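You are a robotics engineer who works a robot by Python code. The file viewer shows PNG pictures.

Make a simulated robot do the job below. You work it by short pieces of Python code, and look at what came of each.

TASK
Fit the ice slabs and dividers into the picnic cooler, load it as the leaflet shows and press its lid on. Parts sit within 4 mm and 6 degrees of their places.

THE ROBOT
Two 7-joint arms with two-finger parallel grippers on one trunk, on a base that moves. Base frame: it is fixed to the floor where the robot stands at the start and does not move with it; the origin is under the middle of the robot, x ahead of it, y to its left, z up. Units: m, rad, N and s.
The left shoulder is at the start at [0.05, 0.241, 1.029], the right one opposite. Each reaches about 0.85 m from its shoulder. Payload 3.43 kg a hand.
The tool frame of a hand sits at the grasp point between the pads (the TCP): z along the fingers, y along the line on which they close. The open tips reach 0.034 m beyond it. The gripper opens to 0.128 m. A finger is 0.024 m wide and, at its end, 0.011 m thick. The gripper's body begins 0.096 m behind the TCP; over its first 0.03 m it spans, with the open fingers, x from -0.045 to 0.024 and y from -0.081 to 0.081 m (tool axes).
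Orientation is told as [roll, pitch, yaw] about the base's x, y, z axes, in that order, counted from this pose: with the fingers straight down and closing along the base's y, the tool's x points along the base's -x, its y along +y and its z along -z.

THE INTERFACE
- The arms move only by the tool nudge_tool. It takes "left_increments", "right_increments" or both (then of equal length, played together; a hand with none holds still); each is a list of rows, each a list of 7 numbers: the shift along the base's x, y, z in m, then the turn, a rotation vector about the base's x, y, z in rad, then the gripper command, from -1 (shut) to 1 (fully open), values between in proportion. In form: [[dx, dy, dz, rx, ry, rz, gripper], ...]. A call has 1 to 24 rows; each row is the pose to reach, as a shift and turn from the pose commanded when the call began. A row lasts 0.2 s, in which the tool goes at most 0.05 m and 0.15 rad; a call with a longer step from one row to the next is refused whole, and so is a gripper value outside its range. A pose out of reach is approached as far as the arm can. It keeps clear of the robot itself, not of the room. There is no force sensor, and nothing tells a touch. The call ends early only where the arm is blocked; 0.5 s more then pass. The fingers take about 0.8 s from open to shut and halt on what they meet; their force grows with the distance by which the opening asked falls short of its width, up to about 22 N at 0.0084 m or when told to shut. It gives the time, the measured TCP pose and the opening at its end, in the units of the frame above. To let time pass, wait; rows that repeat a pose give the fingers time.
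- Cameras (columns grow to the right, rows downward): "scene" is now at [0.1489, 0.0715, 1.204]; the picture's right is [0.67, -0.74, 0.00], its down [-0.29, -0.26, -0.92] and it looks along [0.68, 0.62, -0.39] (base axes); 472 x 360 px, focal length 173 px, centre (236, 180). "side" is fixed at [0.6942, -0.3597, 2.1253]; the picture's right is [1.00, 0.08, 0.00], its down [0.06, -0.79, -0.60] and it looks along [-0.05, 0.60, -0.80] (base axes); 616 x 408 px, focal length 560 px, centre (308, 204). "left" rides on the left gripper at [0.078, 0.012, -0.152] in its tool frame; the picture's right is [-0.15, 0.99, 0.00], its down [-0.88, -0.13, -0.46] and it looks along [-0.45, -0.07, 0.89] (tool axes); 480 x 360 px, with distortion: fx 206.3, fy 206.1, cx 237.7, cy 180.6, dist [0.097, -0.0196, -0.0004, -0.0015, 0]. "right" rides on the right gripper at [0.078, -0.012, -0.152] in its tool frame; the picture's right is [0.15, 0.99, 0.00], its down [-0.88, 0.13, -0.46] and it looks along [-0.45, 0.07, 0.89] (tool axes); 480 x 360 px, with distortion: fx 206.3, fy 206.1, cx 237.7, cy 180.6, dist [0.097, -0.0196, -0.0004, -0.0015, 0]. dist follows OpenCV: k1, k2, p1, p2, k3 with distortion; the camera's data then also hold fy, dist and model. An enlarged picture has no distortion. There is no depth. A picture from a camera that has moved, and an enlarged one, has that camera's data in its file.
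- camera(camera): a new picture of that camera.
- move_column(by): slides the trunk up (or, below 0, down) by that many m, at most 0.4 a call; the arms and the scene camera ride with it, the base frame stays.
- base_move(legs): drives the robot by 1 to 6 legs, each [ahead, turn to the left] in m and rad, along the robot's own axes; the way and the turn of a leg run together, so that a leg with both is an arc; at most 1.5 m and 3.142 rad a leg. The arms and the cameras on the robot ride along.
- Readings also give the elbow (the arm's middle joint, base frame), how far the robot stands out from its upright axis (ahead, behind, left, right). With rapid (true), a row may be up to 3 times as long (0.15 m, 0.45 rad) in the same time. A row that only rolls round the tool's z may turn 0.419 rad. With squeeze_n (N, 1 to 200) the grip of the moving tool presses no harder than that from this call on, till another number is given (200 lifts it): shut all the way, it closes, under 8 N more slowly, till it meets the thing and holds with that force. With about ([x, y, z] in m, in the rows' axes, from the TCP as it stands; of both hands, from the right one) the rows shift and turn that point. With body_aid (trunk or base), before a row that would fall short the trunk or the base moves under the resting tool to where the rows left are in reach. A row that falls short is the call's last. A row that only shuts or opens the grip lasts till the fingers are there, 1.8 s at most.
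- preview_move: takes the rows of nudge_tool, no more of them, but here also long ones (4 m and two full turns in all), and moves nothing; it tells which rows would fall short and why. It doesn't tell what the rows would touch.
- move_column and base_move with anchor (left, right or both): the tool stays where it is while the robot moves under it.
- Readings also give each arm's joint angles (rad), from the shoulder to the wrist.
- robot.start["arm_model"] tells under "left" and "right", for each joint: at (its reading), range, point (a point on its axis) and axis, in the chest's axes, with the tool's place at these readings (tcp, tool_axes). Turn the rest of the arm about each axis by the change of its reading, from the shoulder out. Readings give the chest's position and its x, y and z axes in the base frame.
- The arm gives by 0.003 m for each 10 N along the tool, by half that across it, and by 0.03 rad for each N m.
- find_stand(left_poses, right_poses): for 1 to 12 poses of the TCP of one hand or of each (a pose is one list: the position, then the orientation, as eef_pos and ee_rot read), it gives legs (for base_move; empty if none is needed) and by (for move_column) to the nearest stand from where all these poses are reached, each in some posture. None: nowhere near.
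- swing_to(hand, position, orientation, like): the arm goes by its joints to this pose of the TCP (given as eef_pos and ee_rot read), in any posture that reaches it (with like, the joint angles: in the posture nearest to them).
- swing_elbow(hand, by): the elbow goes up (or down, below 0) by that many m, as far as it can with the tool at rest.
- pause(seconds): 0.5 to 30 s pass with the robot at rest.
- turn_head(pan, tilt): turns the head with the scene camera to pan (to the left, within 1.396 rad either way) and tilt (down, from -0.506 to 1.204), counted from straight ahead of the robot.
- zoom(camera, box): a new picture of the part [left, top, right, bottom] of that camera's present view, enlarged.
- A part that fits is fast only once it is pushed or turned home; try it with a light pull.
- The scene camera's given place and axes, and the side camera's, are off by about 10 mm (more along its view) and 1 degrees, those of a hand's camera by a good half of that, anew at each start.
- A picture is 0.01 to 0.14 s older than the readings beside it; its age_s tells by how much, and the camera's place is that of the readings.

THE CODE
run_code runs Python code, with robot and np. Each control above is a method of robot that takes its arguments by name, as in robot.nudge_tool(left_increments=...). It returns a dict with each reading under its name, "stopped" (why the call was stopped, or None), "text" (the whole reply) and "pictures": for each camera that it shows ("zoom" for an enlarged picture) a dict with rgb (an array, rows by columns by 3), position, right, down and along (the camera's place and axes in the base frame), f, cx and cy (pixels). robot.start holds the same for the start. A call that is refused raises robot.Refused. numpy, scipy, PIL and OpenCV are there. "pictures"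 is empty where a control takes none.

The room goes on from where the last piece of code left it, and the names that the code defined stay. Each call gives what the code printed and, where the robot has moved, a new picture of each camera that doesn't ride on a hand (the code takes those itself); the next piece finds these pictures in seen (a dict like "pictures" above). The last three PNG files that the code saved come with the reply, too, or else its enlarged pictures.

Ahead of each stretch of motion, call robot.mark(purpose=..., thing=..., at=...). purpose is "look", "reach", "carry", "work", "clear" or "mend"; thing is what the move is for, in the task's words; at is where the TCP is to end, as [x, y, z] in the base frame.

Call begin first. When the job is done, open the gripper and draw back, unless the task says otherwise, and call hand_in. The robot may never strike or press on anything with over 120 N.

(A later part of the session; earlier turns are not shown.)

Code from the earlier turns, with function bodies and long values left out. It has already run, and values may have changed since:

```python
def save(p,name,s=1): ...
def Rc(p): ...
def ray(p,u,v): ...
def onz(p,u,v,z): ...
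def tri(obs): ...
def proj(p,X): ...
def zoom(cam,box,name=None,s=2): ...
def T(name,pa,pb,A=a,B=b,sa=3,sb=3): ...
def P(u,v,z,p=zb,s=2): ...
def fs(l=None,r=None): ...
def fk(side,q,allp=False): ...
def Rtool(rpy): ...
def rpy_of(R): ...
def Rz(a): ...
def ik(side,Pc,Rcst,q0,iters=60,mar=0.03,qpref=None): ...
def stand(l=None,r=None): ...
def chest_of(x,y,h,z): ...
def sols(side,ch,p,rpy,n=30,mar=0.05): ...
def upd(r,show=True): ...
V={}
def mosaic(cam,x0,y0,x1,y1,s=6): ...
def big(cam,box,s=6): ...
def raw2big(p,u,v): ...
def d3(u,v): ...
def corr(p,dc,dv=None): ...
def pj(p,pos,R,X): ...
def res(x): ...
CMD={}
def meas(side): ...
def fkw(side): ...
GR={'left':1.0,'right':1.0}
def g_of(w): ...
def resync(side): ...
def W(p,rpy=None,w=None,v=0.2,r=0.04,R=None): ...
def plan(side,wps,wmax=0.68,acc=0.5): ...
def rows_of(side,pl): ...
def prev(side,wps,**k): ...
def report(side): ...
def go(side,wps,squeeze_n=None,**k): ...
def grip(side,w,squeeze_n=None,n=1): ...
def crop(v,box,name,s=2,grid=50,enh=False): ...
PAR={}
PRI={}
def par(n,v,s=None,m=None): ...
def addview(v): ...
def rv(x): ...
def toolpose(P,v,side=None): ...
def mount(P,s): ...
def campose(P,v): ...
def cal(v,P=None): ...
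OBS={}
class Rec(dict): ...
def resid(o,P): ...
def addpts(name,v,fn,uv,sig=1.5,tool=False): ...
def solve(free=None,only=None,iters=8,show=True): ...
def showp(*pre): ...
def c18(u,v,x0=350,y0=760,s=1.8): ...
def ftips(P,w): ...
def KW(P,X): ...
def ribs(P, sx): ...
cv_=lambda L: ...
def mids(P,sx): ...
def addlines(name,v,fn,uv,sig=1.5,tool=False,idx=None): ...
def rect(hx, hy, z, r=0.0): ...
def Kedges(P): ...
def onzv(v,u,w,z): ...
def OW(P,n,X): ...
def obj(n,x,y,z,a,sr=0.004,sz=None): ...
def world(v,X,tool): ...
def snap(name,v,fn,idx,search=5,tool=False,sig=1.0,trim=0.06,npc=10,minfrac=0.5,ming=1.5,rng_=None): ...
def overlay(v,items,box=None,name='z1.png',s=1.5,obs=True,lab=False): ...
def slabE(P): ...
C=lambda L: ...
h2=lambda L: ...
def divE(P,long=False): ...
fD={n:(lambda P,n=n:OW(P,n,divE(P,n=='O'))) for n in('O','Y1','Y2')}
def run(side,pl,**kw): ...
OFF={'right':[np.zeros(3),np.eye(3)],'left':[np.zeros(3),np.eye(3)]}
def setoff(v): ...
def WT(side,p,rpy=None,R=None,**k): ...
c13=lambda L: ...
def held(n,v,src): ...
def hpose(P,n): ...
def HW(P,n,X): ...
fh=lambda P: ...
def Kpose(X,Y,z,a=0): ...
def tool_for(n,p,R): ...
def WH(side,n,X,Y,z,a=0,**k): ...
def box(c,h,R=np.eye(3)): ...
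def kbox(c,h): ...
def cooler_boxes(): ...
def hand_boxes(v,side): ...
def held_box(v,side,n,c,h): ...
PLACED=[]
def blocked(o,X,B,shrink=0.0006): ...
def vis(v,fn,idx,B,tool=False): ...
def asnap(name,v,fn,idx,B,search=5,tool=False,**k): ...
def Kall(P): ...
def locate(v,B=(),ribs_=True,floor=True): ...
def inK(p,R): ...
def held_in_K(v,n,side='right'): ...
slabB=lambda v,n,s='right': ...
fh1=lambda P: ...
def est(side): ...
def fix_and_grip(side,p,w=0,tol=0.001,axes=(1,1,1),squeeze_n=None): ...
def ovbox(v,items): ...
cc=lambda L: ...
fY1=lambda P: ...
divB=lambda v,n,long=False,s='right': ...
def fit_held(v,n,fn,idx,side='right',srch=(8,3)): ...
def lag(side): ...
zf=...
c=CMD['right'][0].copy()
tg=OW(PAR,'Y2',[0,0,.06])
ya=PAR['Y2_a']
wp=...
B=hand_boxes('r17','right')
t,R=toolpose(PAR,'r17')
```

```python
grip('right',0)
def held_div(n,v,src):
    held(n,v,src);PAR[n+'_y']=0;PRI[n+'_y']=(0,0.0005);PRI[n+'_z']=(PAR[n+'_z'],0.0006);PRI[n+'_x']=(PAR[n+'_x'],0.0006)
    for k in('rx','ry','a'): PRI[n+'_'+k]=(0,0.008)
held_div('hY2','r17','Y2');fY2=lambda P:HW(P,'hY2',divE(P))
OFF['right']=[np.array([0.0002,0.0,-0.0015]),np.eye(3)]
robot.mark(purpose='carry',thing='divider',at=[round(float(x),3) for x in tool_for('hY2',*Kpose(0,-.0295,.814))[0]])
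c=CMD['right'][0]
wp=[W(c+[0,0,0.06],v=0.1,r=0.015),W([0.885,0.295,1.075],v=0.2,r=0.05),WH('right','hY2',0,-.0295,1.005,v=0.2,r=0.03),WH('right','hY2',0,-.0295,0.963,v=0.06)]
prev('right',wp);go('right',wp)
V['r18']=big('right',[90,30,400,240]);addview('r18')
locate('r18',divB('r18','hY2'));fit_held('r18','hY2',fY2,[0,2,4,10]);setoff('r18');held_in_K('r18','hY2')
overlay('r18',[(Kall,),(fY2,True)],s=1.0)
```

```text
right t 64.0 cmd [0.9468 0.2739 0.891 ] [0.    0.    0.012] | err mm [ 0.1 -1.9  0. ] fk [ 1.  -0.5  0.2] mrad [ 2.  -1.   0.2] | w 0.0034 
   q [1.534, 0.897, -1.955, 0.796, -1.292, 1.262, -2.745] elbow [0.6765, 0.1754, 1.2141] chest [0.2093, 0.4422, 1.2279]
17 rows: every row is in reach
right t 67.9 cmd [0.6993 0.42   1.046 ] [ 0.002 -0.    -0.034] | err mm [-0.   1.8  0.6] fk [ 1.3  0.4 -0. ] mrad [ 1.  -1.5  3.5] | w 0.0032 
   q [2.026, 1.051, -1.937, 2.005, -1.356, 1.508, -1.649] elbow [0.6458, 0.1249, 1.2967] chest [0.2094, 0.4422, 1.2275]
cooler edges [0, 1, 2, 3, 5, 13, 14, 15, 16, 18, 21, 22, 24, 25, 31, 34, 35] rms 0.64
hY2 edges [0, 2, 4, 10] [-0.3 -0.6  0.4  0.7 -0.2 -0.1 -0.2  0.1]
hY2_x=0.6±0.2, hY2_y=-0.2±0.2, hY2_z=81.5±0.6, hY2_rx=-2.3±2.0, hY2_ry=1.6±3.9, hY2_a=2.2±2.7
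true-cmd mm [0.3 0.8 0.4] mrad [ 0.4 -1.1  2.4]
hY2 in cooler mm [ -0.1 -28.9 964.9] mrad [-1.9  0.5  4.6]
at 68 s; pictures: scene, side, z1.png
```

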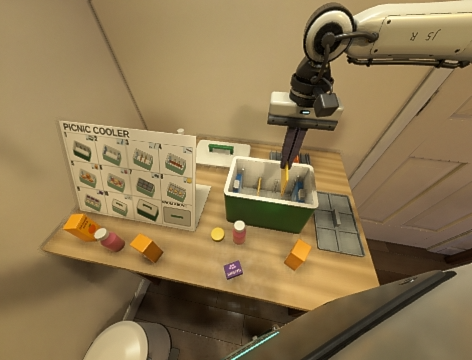

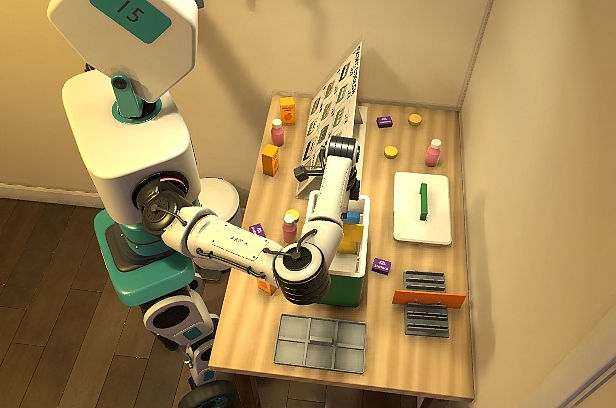

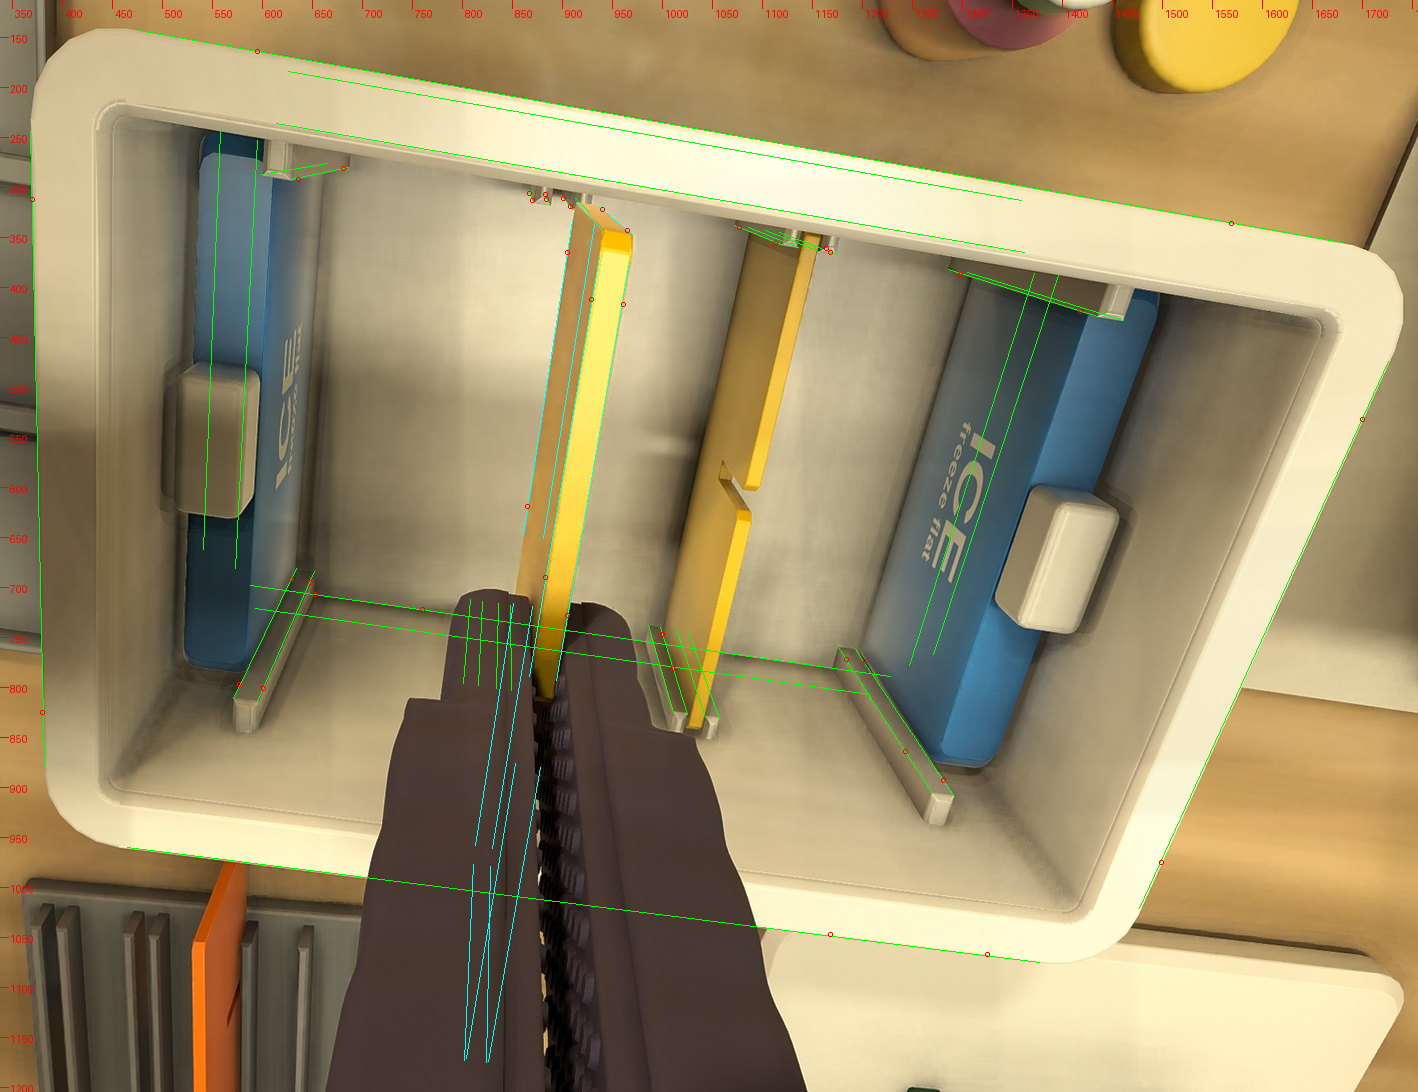

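```python
c=CMD['right'][0].copy()
go('right',[W(c+[0,0,0.892-0.9649],v=0.06)])
V['r19']=big('right',[120,40,420,240]);addview('r19');locate('r19',divB('r19','hY2'));fit_held('r19','hY2',fY2,[0,2,4]);setoff('r19');q,r_=held_in_K('r19','hY2')
overlay('r19',[(Kall,),(fY2,True)],s=1.0)
```

```text
right t 69.6 cmd [0.6993 0.42   0.9731] [ 0.002 -0.    -0.034] | err mm [ 0.8 -0.3 -0.9] fk [ 0.9 -0.9 -1.2] mrad [ 1.  -1.5  3.5] | w 0.0032 
   q [1.906, 1.045, -2.037, 2.023, -1.496, 1.342, -1.627] elbow [0.6526, 0.1304, 1.2763] chest [0.2092, 0.4421, 1.2263]
cooler edges [0, 2, 3, 5, 13, 14, 15, 18, 19, 21, 22, 24, 25, 33, 34, 35] rms 0.8
hY2 edges [0, 2, 4] [-0.4 -0.6  0.3  0.6 -0.1 -0.1]
hY2_x=0.6±0.2, hY2_y=-0.2±0.1, hY2_z=81.4±0.6, hY2_rx=-2.4±1.5, hY2_ry=1.7±3.9, hY2_a=2.3±2.1
true-cmd mm [ 0.4 -0.5 -1.2] mrad [ 0.7 -0.7  2.7]
hY2 in cooler mm [  0.1 -30.2 890.5] mrad [-1.6  1.   5. ]
at 70 s; pictures: scene, side, z1.png
```

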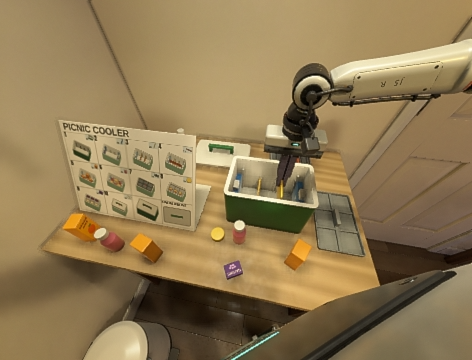

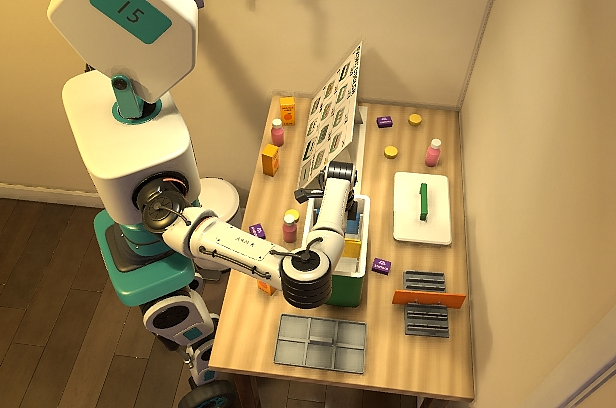

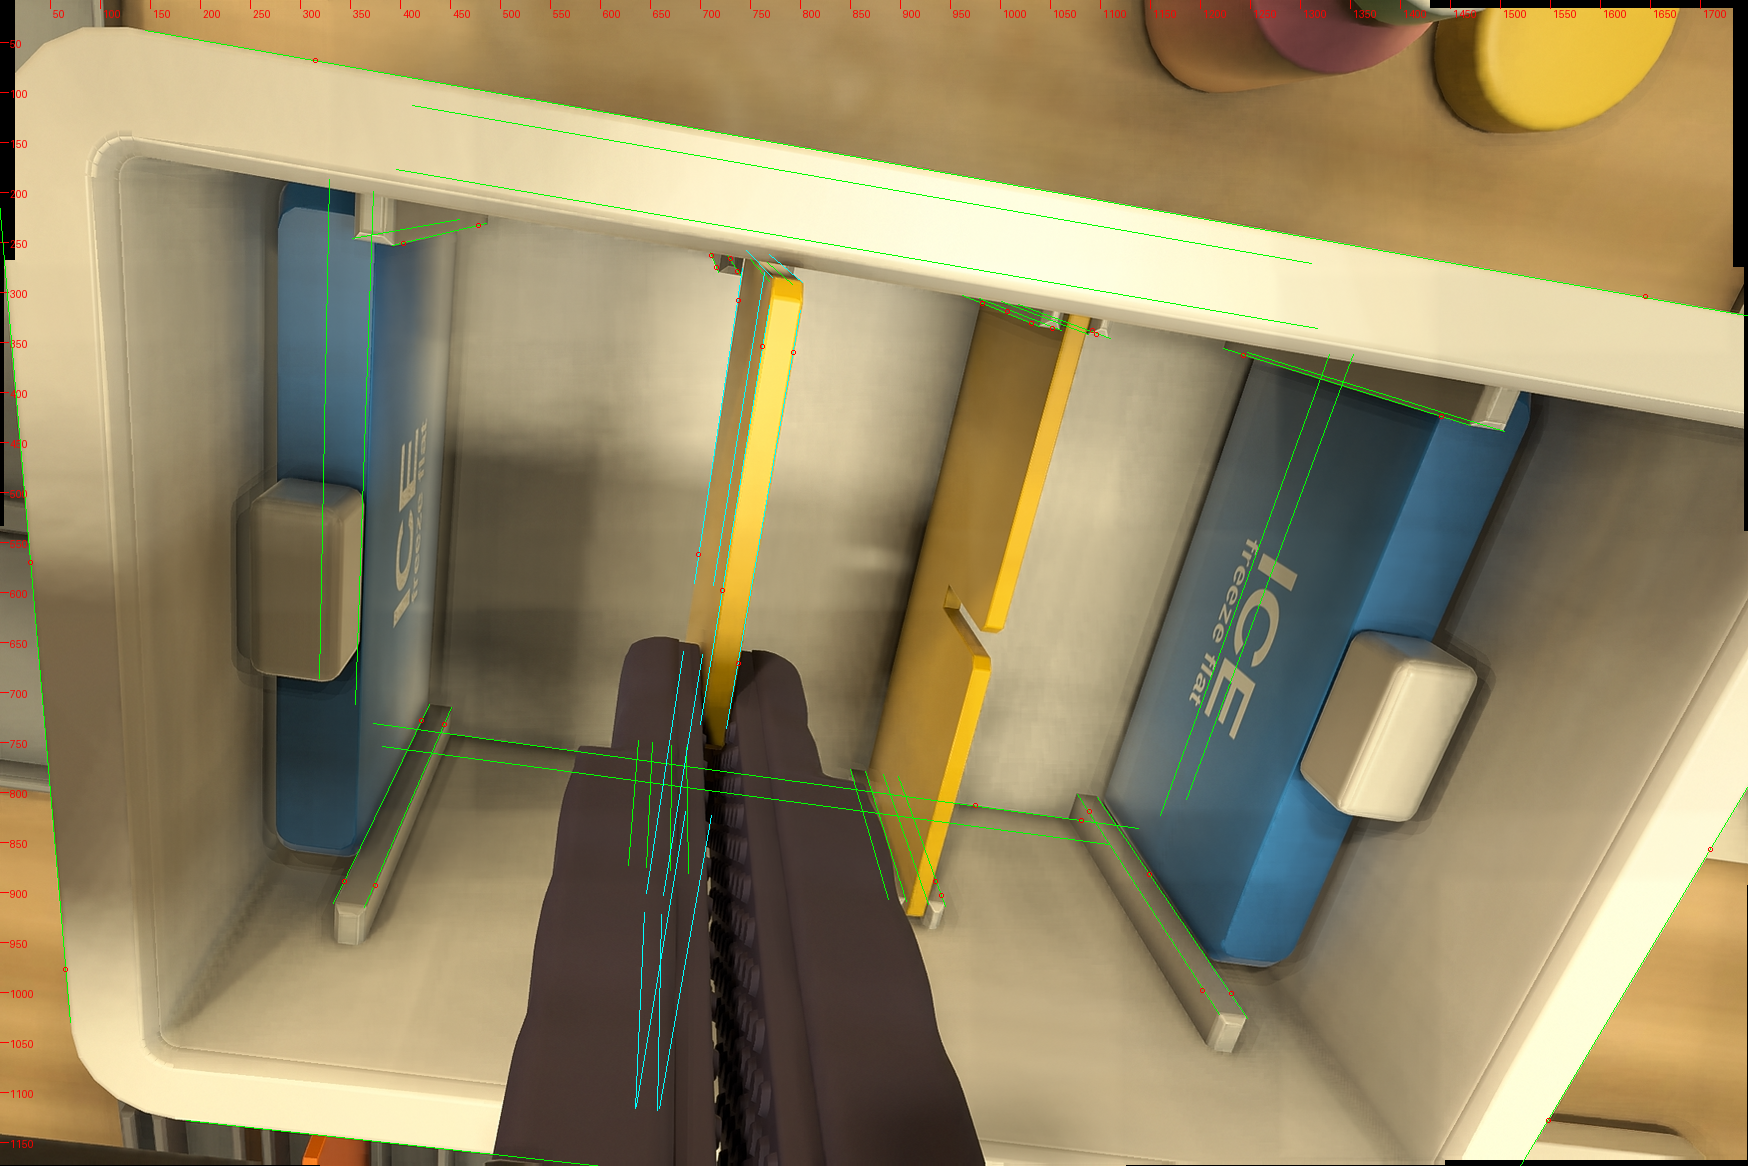

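```python
go('right',[WH('right','hY2',0,-.0294,0.8885,v=0.02,r=0.001),WH('right','hY2',0,-.0294,0.8795,v=0.025)]);print('lag',lag('right')*1e3)
if lag('right')[2]<0.0025:
    go('right',[WH('right','hY2',0,-.0292,zf+0.008,v=0.06),WH('right','hY2',0,-.0292,zf-0.0025,v=0.025)]);print('lag',lag('right')*1e3)
V['r20']=big('right',[90,40,420,240]);addview('r20');locate('r20',divB('r20','hY2'));setoff('r20');held_in_K('r20','hY2')
overlay('r20',[(Kall,),(fY2,True)],s=1.0)
```

```text
right t 70.4 cmd [0.6992 0.4207 0.9621] [ 0.004 -0.002 -0.039] | err mm [ 2.6 -1.4 -0.8] fk [ 2.1 -0.7 -0.9] mrad [ 2.5  1.4 -0.5] | w 0.0032 
   q [1.881, 1.04, -2.044, 2.016, -1.517, 1.318, -1.614] elbow [0.6548, 0.1324, 1.2712] chest [0.2092, 0.4421, 1.2263]
lag [ 2.0213 -0.5663  0.3612]
right t 72.3 cmd [0.6992 0.4209 0.8938] [ 0.004 -0.002 -0.039] | err mm [-0.7 -0.7  0.8] fk [ 1.2 -0.5  1.3] mrad [ 2.5  0.4 -0.5] | w 0.0032 
   q [1.728, 1.002, -2.087, 1.97, -1.644, 1.182, -1.587] elbow [0.665, 0.1438, 1.2426] chest [0.2087, 0.442, 1.2264]
lag [-0.3089 -0.0778  2.2508]
cooler edges [0, 5, 15, 17, 22, 23, 24, 25, 34, 35] rms 1.36
true-cmd mm [-0.2 -0.1  2.1] mrad [ 1.  -1.6 -3.5]
hY2 in cooler mm [ -0.5 -28.8 814.5] mrad [ 0.3 -0.9 -6.1]
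at 72 s; pictures: scene, side, z1.png
```

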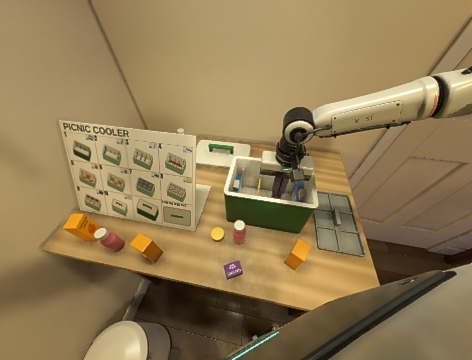

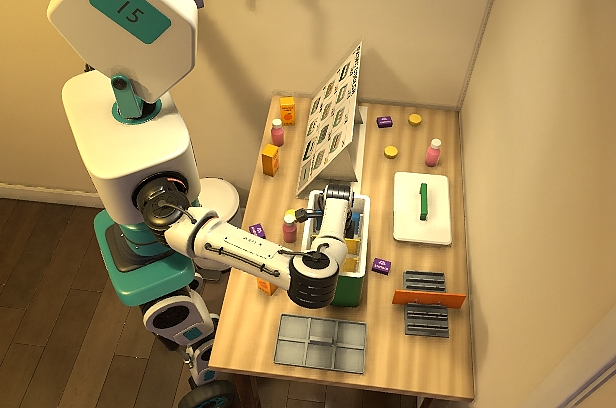

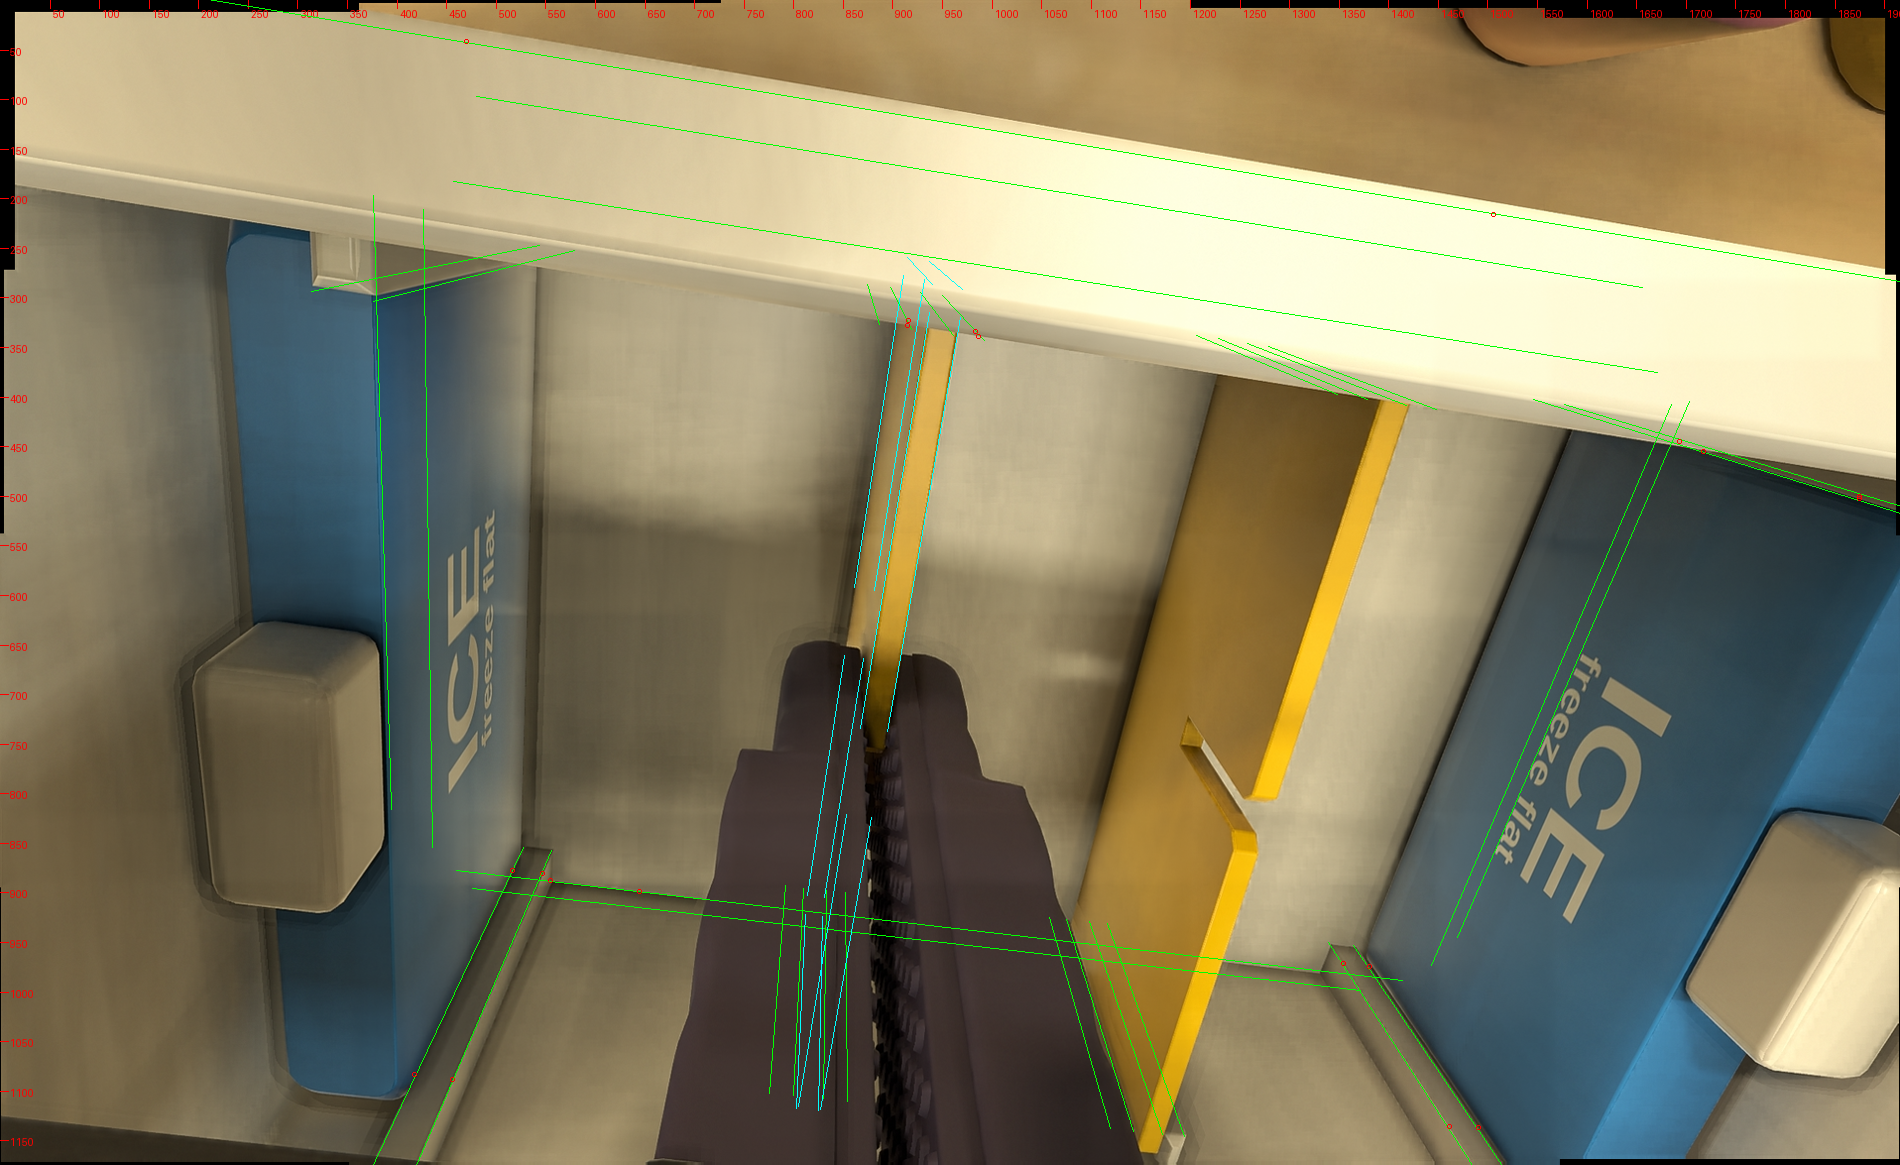

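```python
OBS.pop('K@r20')
PLACED.append(lambda:kbox([0,-.0295,PAR['K_zf']+.035],[.066,.002,.035]))
robot.mark(purpose='clear',thing='divider',at=[0.70,0.42,1.02])
grip('right',0.021)
c=CMD['right'][0].copy();OFF['right']=[np.array([0.0005,-0.001,-0.0012]),np.eye(3)]
tg=OW(PAR,'O',[0,0,.06]);tg[2]=0.889;ya=PAR['O_a'];print(tg,ya)
robot.mark(purpose='reach',thing='divider',at=[round(float(x),3) for x in tg])
wp=[W(c+[0,0,0.035],v=0.1,r=0.004),W(c+[0,-0.003,0.145],v=0.2,r=0.03),WT('right',[tg[0]-0.02,tg[1]+0.005,1.005],[0,0,ya],v=0.22,r=0.05),WT('right',tg+[0,0,0.04],v=0.15,r=0.01),WT('right',tg,v=0.06)]
prev('right',wp);go('right',wp)
V['r21']=big('right',[190,10,335,235]);addview('r21')
B=hand_boxes('r21','right')
for srch in(14,4):
    print(asnap('O@r21','r21',fD['O'],[0,2,4,8,10],B,srch))
    solve(free=lambda k:k.startswith('v_r21'),show=False)
setoff('r21');t,R=toolpose(PAR,'r21');print('divider mid in tool',R.T@(OW(PAR,'O',[0,0,.06])-t))
overlay('r21',[(fD['O'],)],s=1.3,box=[0,0,850,1300])
V['s21']=big('scene',[215,145,330,205]);addview('s21');save(V['s21'],'z2.png',2.5)
```

```text
right t 73.1 cmd [0.6992 0.4209 0.8938] [ 0.004 -0.002 -0.039] | err mm [ 0.8 -0.8  1.1] fk [ 0.9 -0.5 -0.3] mrad [ 0.5  0.5 -0.5] | w 0.0214 
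   q [1.726, 1.0, -2.089, 1.97, -1.646, 1.18, -1.585] elbow [0.665, 0.1438, 1.2426] chest [0.2092, 0.4421, 1.2263]
[0.9464 0.339  0.889 ] 0.009556292245126542
17 rows: every row is in reach
right t 77.0 cmd [0.9459 0.34   0.8902] [0.   0.   0.01] | err mm [ 0.   0.9 -0.8] fk [-0.9 -0.2 -2.5] mrad [ 1.  -3.  -0.6] | w 0.0214 
   q [1.518, 0.764, -1.941, 0.761, -1.297, 1.265, -2.637] elbow [0.6858, 0.2173, 1.211] chest [0.209, 0.4413, 1.2283]
[0, 2, 4, 8]
[0, 2, 4, 8]
true-cmd mm [-0.3  0.7 -0.7] mrad [ 0.1 -2.7 -0.7]
divider mid in tool [-0.0007 -0.0017  0.0203]
at 77 s; pictures: scene, side, z1.png, z2.png
```

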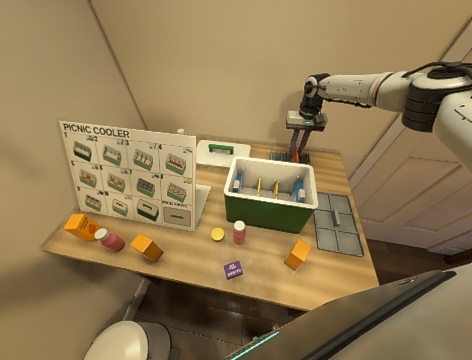

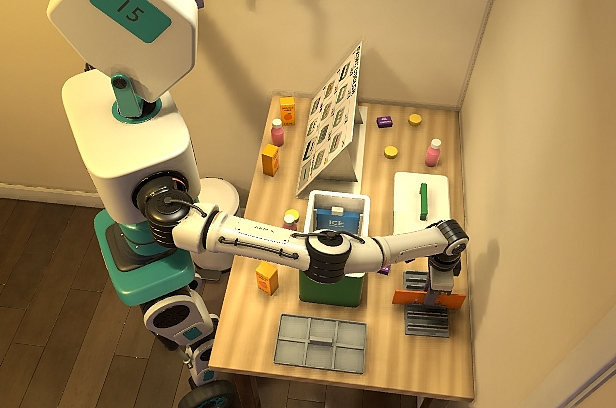

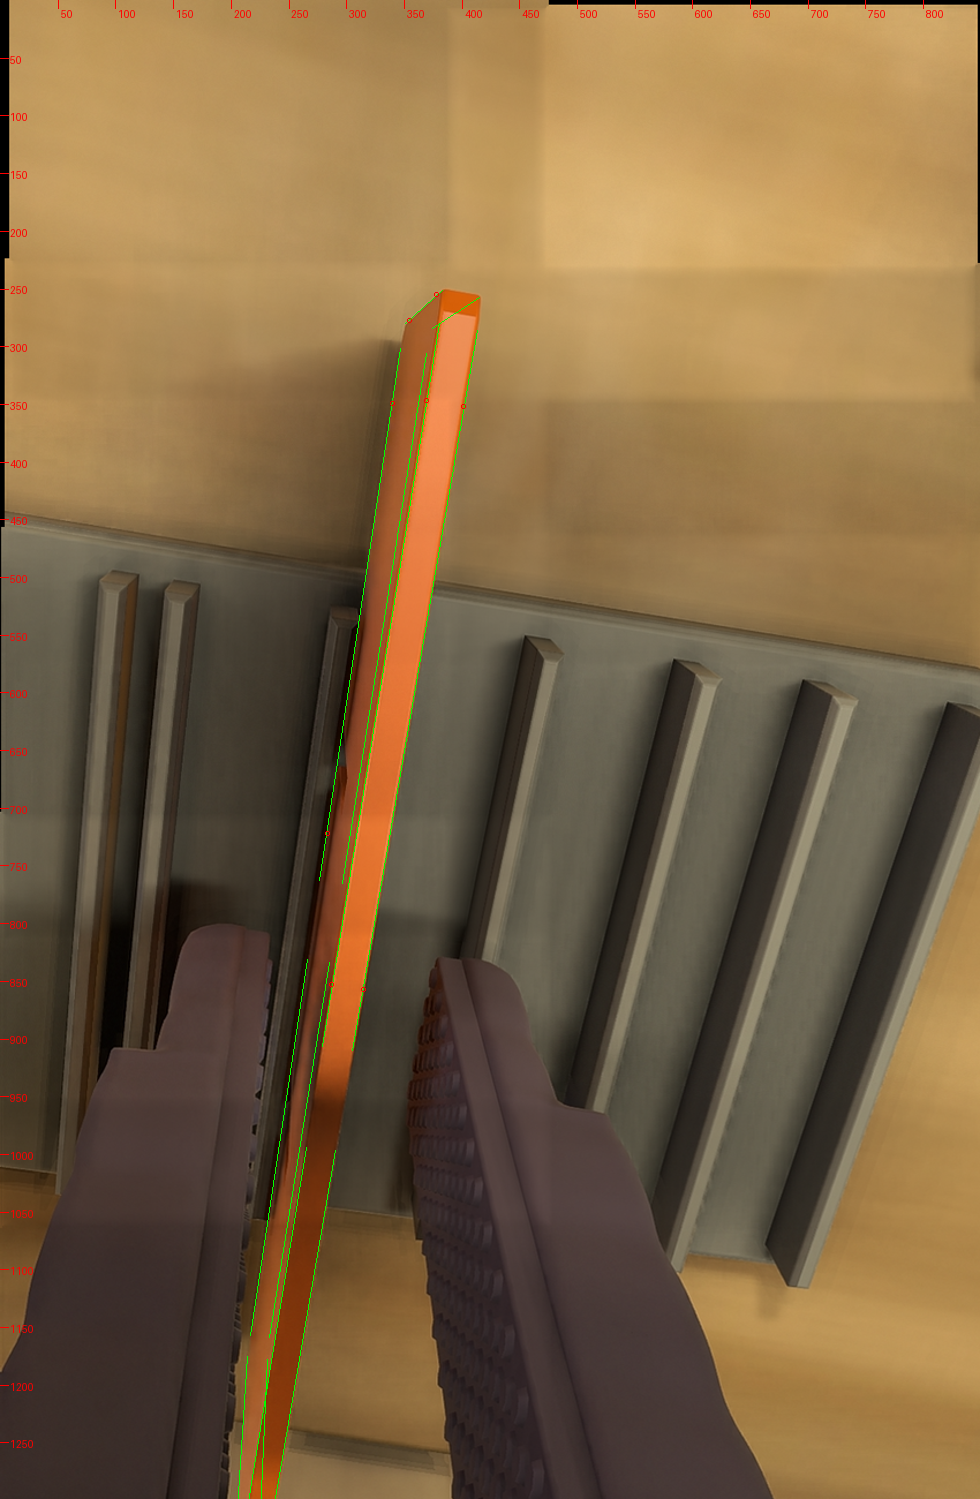

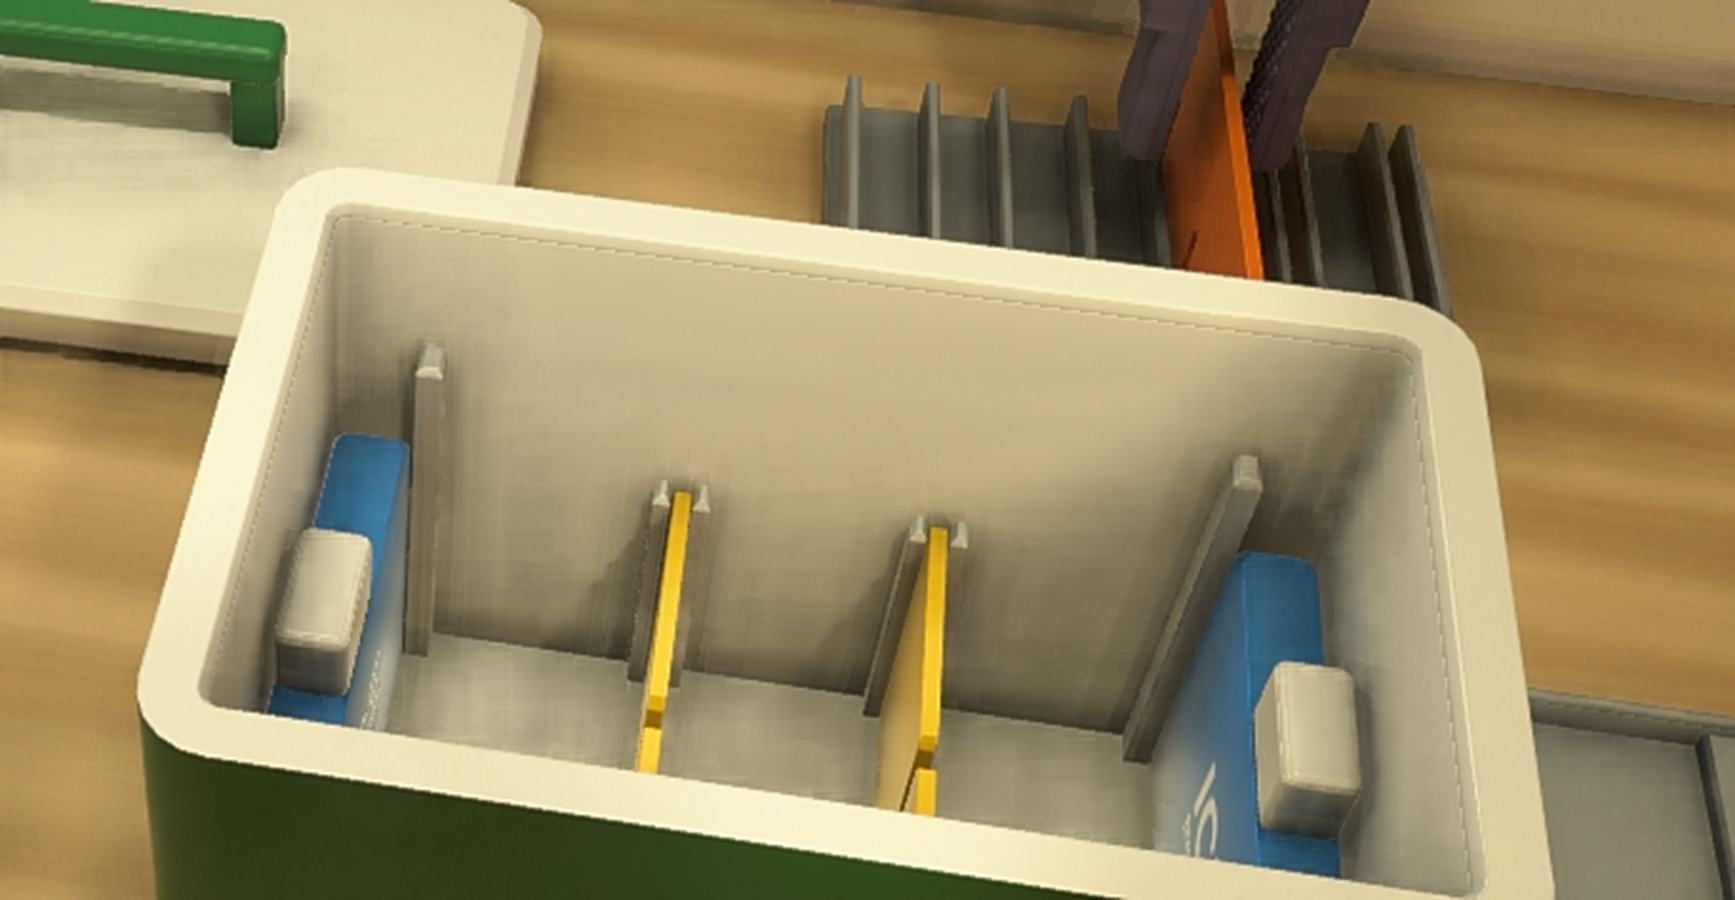

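```python
c,R=CMD['right'];run('right',[(c+[0,-0.0013,0],R,GR['right']),(c+[0,-0.0013,0],R,-1.)])
held_div('hO','r21','O');fO=lambda P:HW(P,'hO',divE(P,True))
OFF['right']=[np.array([0.0004,-0.0005,-0.0012]),np.eye(3)]
aO=-np.pi/2
robot.mark(purpose='carry',thing='divider',at=[round(float(x),3) for x in tool_for('hO',*Kpose(0,0,.814,aO))[0]])
c=CMD['right'][0]
wp=[W(c+[0,0,0.06],v=0.1,r=0.015),W([0.905,0.355,1.07],[0,0,-0.25],v=0.2,r=0.05),WH('right','hO',0,0,1.0,aO,v=0.2,r=0.025),WH('right','hO',0,0,0.935,aO,v=0.1),WH('right','hO',0,0,0.891,aO,v=0.06)]
prev('right',wp);go('right',wp)
V['r22']=big('right',[90,10,400,240]);addview('r22')
locate('r22',divB('r22','hO',True));fit_held('r22','hO',fO,[0,2,4,8]);setoff('r22')
def held_in_K(v,n,side='right',a=0):
    t,R=hpose(PAR,n);tw,Rw=toolpose(PAR,v,side);q,r=inK(tw+Rw@t,Rw@R@Rz(-a));print(n,'in cooler mm',(q*1e3).round(1),'mrad',(r*1e3).round(1));return q,r
held_in_K('r22','hO',a=aO)
overlay('r22',[(Kall,),(fO,True)],s=1.0)
V['s22']=big('scene',[225,145,320,205]);addview('s22');save(V['s22'],'z2.png',2.5)
```

```text
right t 77.7 cmd [0.9459 0.3387 0.8902] [0.   0.   0.01] | err mm [-1.3 -1.2 -1. ] fk [-0.5 -1.1 -2.2] mrad [ 1.  -3.  -0.6] | w 0.003 
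   q [1.518, 0.77, -1.939, 0.763, -1.297, 1.264, -2.639] elbow [0.6835, 0.2134, 1.2077] chest [0.209, 0.4413, 1.2283]
25 rows: every row is in reach
right t 83.5 cmd [0.6995 0.4509 0.9725] [ 0.004 -0.002 -1.607] | err mm [ 0.2 -0.1  0.7] fk [0.3 1.3 0.2] mrad [-3.1  0.7  2.4] | w 0.0031 
   q [1.96, 0.904, -2.117, 1.96, -1.436, 1.274, -0.012] elbow [0.6659, 0.1668, 1.297] chest [0.2089, 0.4432, 1.2272]
cooler edges [0, 1, 4, 5, 12, 16, 17, 18, 20, 21, 22, 23, 28, 29, 30, 32, 33, 34, 35] rms 0.5
hO edges [0, 2, 4, 8] [-0.6 -1.   0.6  0.9  0.1 -0.1 -0.  -0.1]
hO_x=-0.5±0.2, hO_y=-0.1±0.2, hO_z=80.2±0.6, hO_rx=1.7±2.0, hO_ry=-0.4±4.5, hO_a=-0.7±2.1
true-cmd mm [-0.3  0.4 -0.3] mrad [-2.9  1.1  2.2]
hO in cooler mm [ -0.8   0.8 892. ] mrad [-3.4 -0.8  1.6]
at 84 s; pictures: scene, side, z1.png, z2.png
```

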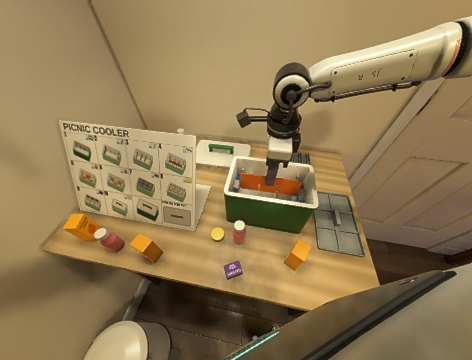

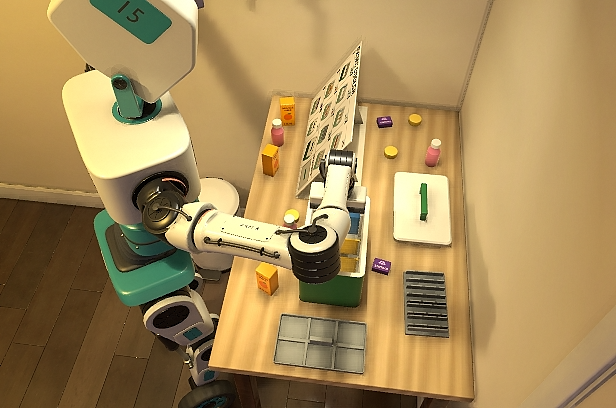

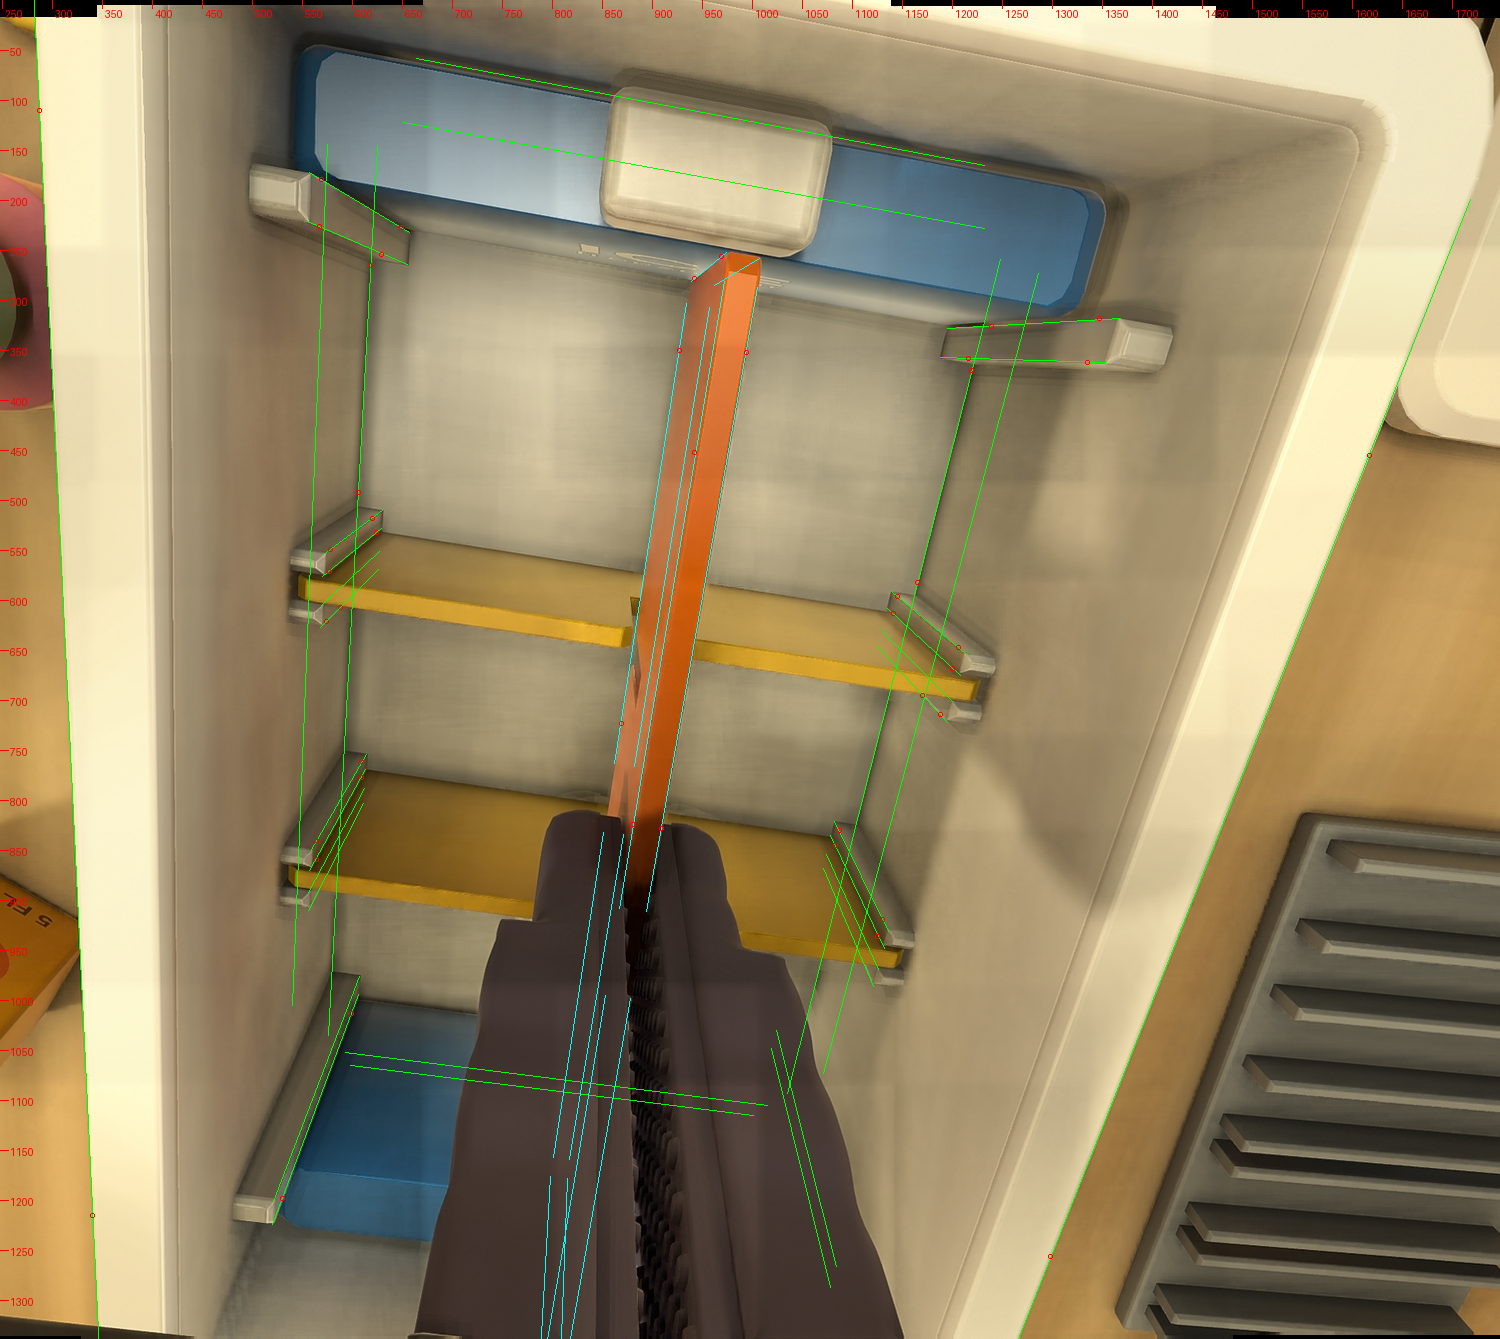

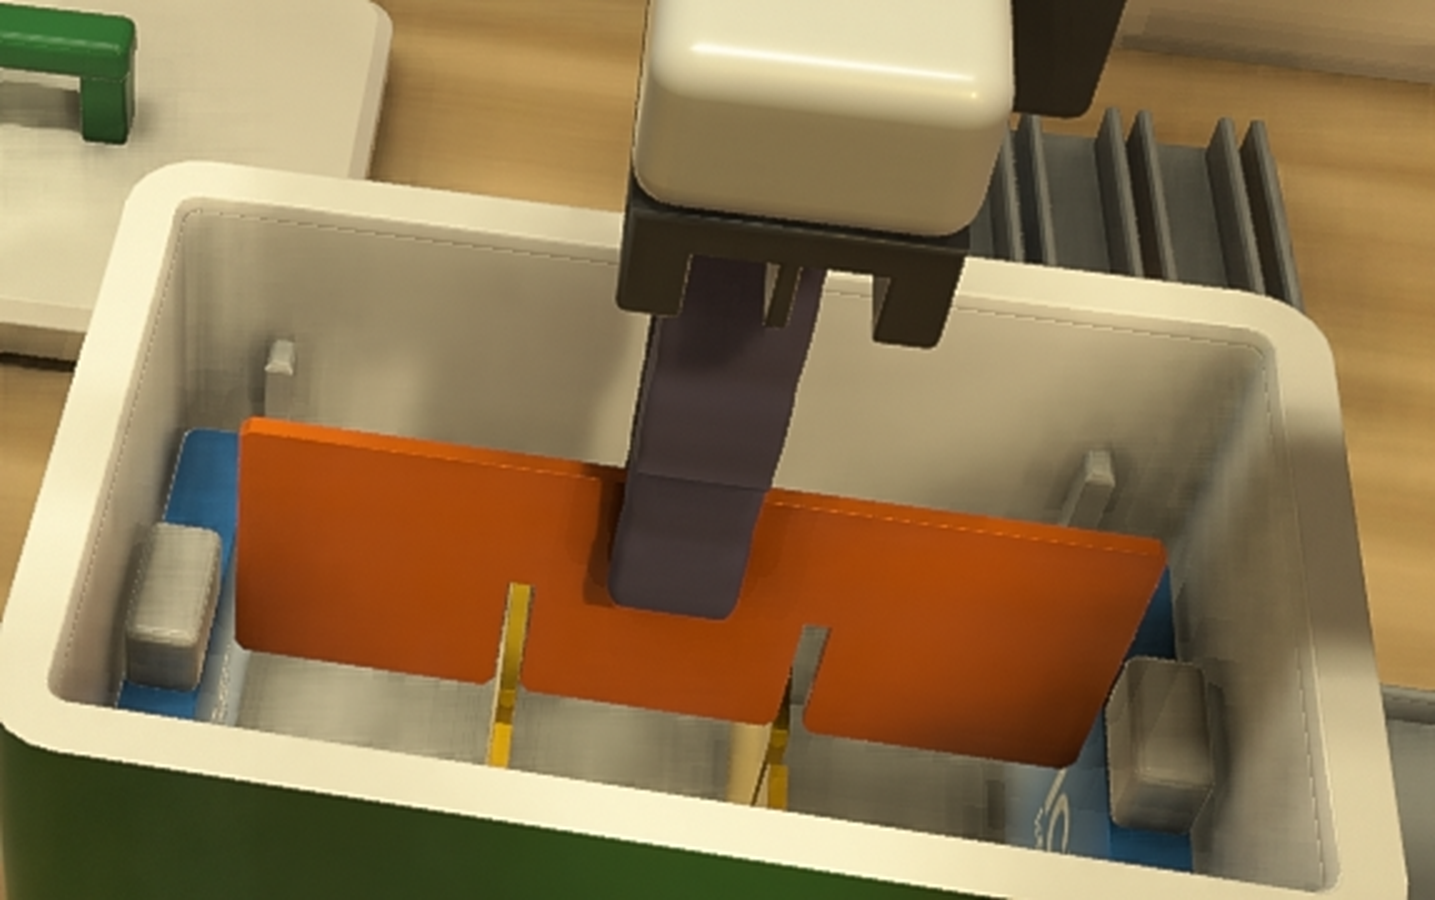

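```python
go('right',[WH('right','hO',0,0,0.886,aO,v=0.03,r=0.002),WH('right','hO',0,0,0.856,aO,v=0.05),WH('right','hO',0,0,0.841,aO,v=0.03)]);print('lag',lag('right')*1e3)
if lag('right')[2]<0.0025:
    go('right',[WH('right','hO',0,0,zf+0.008,aO,v=0.05),WH('right','hO',0,0,zf-0.003,aO,v=0.025)]);print('lag',lag('right')*1e3)
V['r23']=big('right',[90,10,400,240]);addview('r23');locate('r23',divB('r23','hO',True));setoff('r23');held_in_K('r23','hO',a=aO)
overlay('r23',[(Kall,),(fO,True)],s=1.0)
```

```text
right t 85.2 cmd [0.7004 0.4498 0.9214] [ 0.003  0.001 -1.609] | err mm [-0.3  0.8 -0.7] fk [-0.5 -1.   0.2] mrad [2.6 1.7 5. ] | w 0.0031 
   q [1.862, 0.887, -2.176, 1.937, -1.529, 1.152, 0.003] elbow [0.671, 0.1716, 1.2758] chest [0.2077, 0.4417, 1.2287]
lag [-0.0856 -0.3158 -0.1124]
right t 86.6 cmd [0.7004 0.4498 0.8911] [ 0.003  0.001 -1.609] | err mm [0.2 0.8 2.1] fk [0.3 2.7 0.3] mrad [-3.4  2.9  6. ] | w 0.0031 
   q [1.794, 0.859, -2.189, 1.904, -1.576, 1.103, 0.019] elbow [0.6725, 0.1848, 1.2656] chest [0.2081, 0.4441, 1.2266]
lag [0.5073 1.1626 1.6487]
cooler edges [4, 5, 12, 13, 16, 17, 18, 20, 21, 22, 23, 28, 29, 30, 32, 33, 34, 35] rms 0.54
true-cmd mm [-0.2  1.1  1.6] mrad [-3.6  1.8  4.6]
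hO in cooler mm [ -0.    0.6 812.5] mrad [-0.7  0.7  2.4]
at 87 s; pictures: scene, side, z1.png
```

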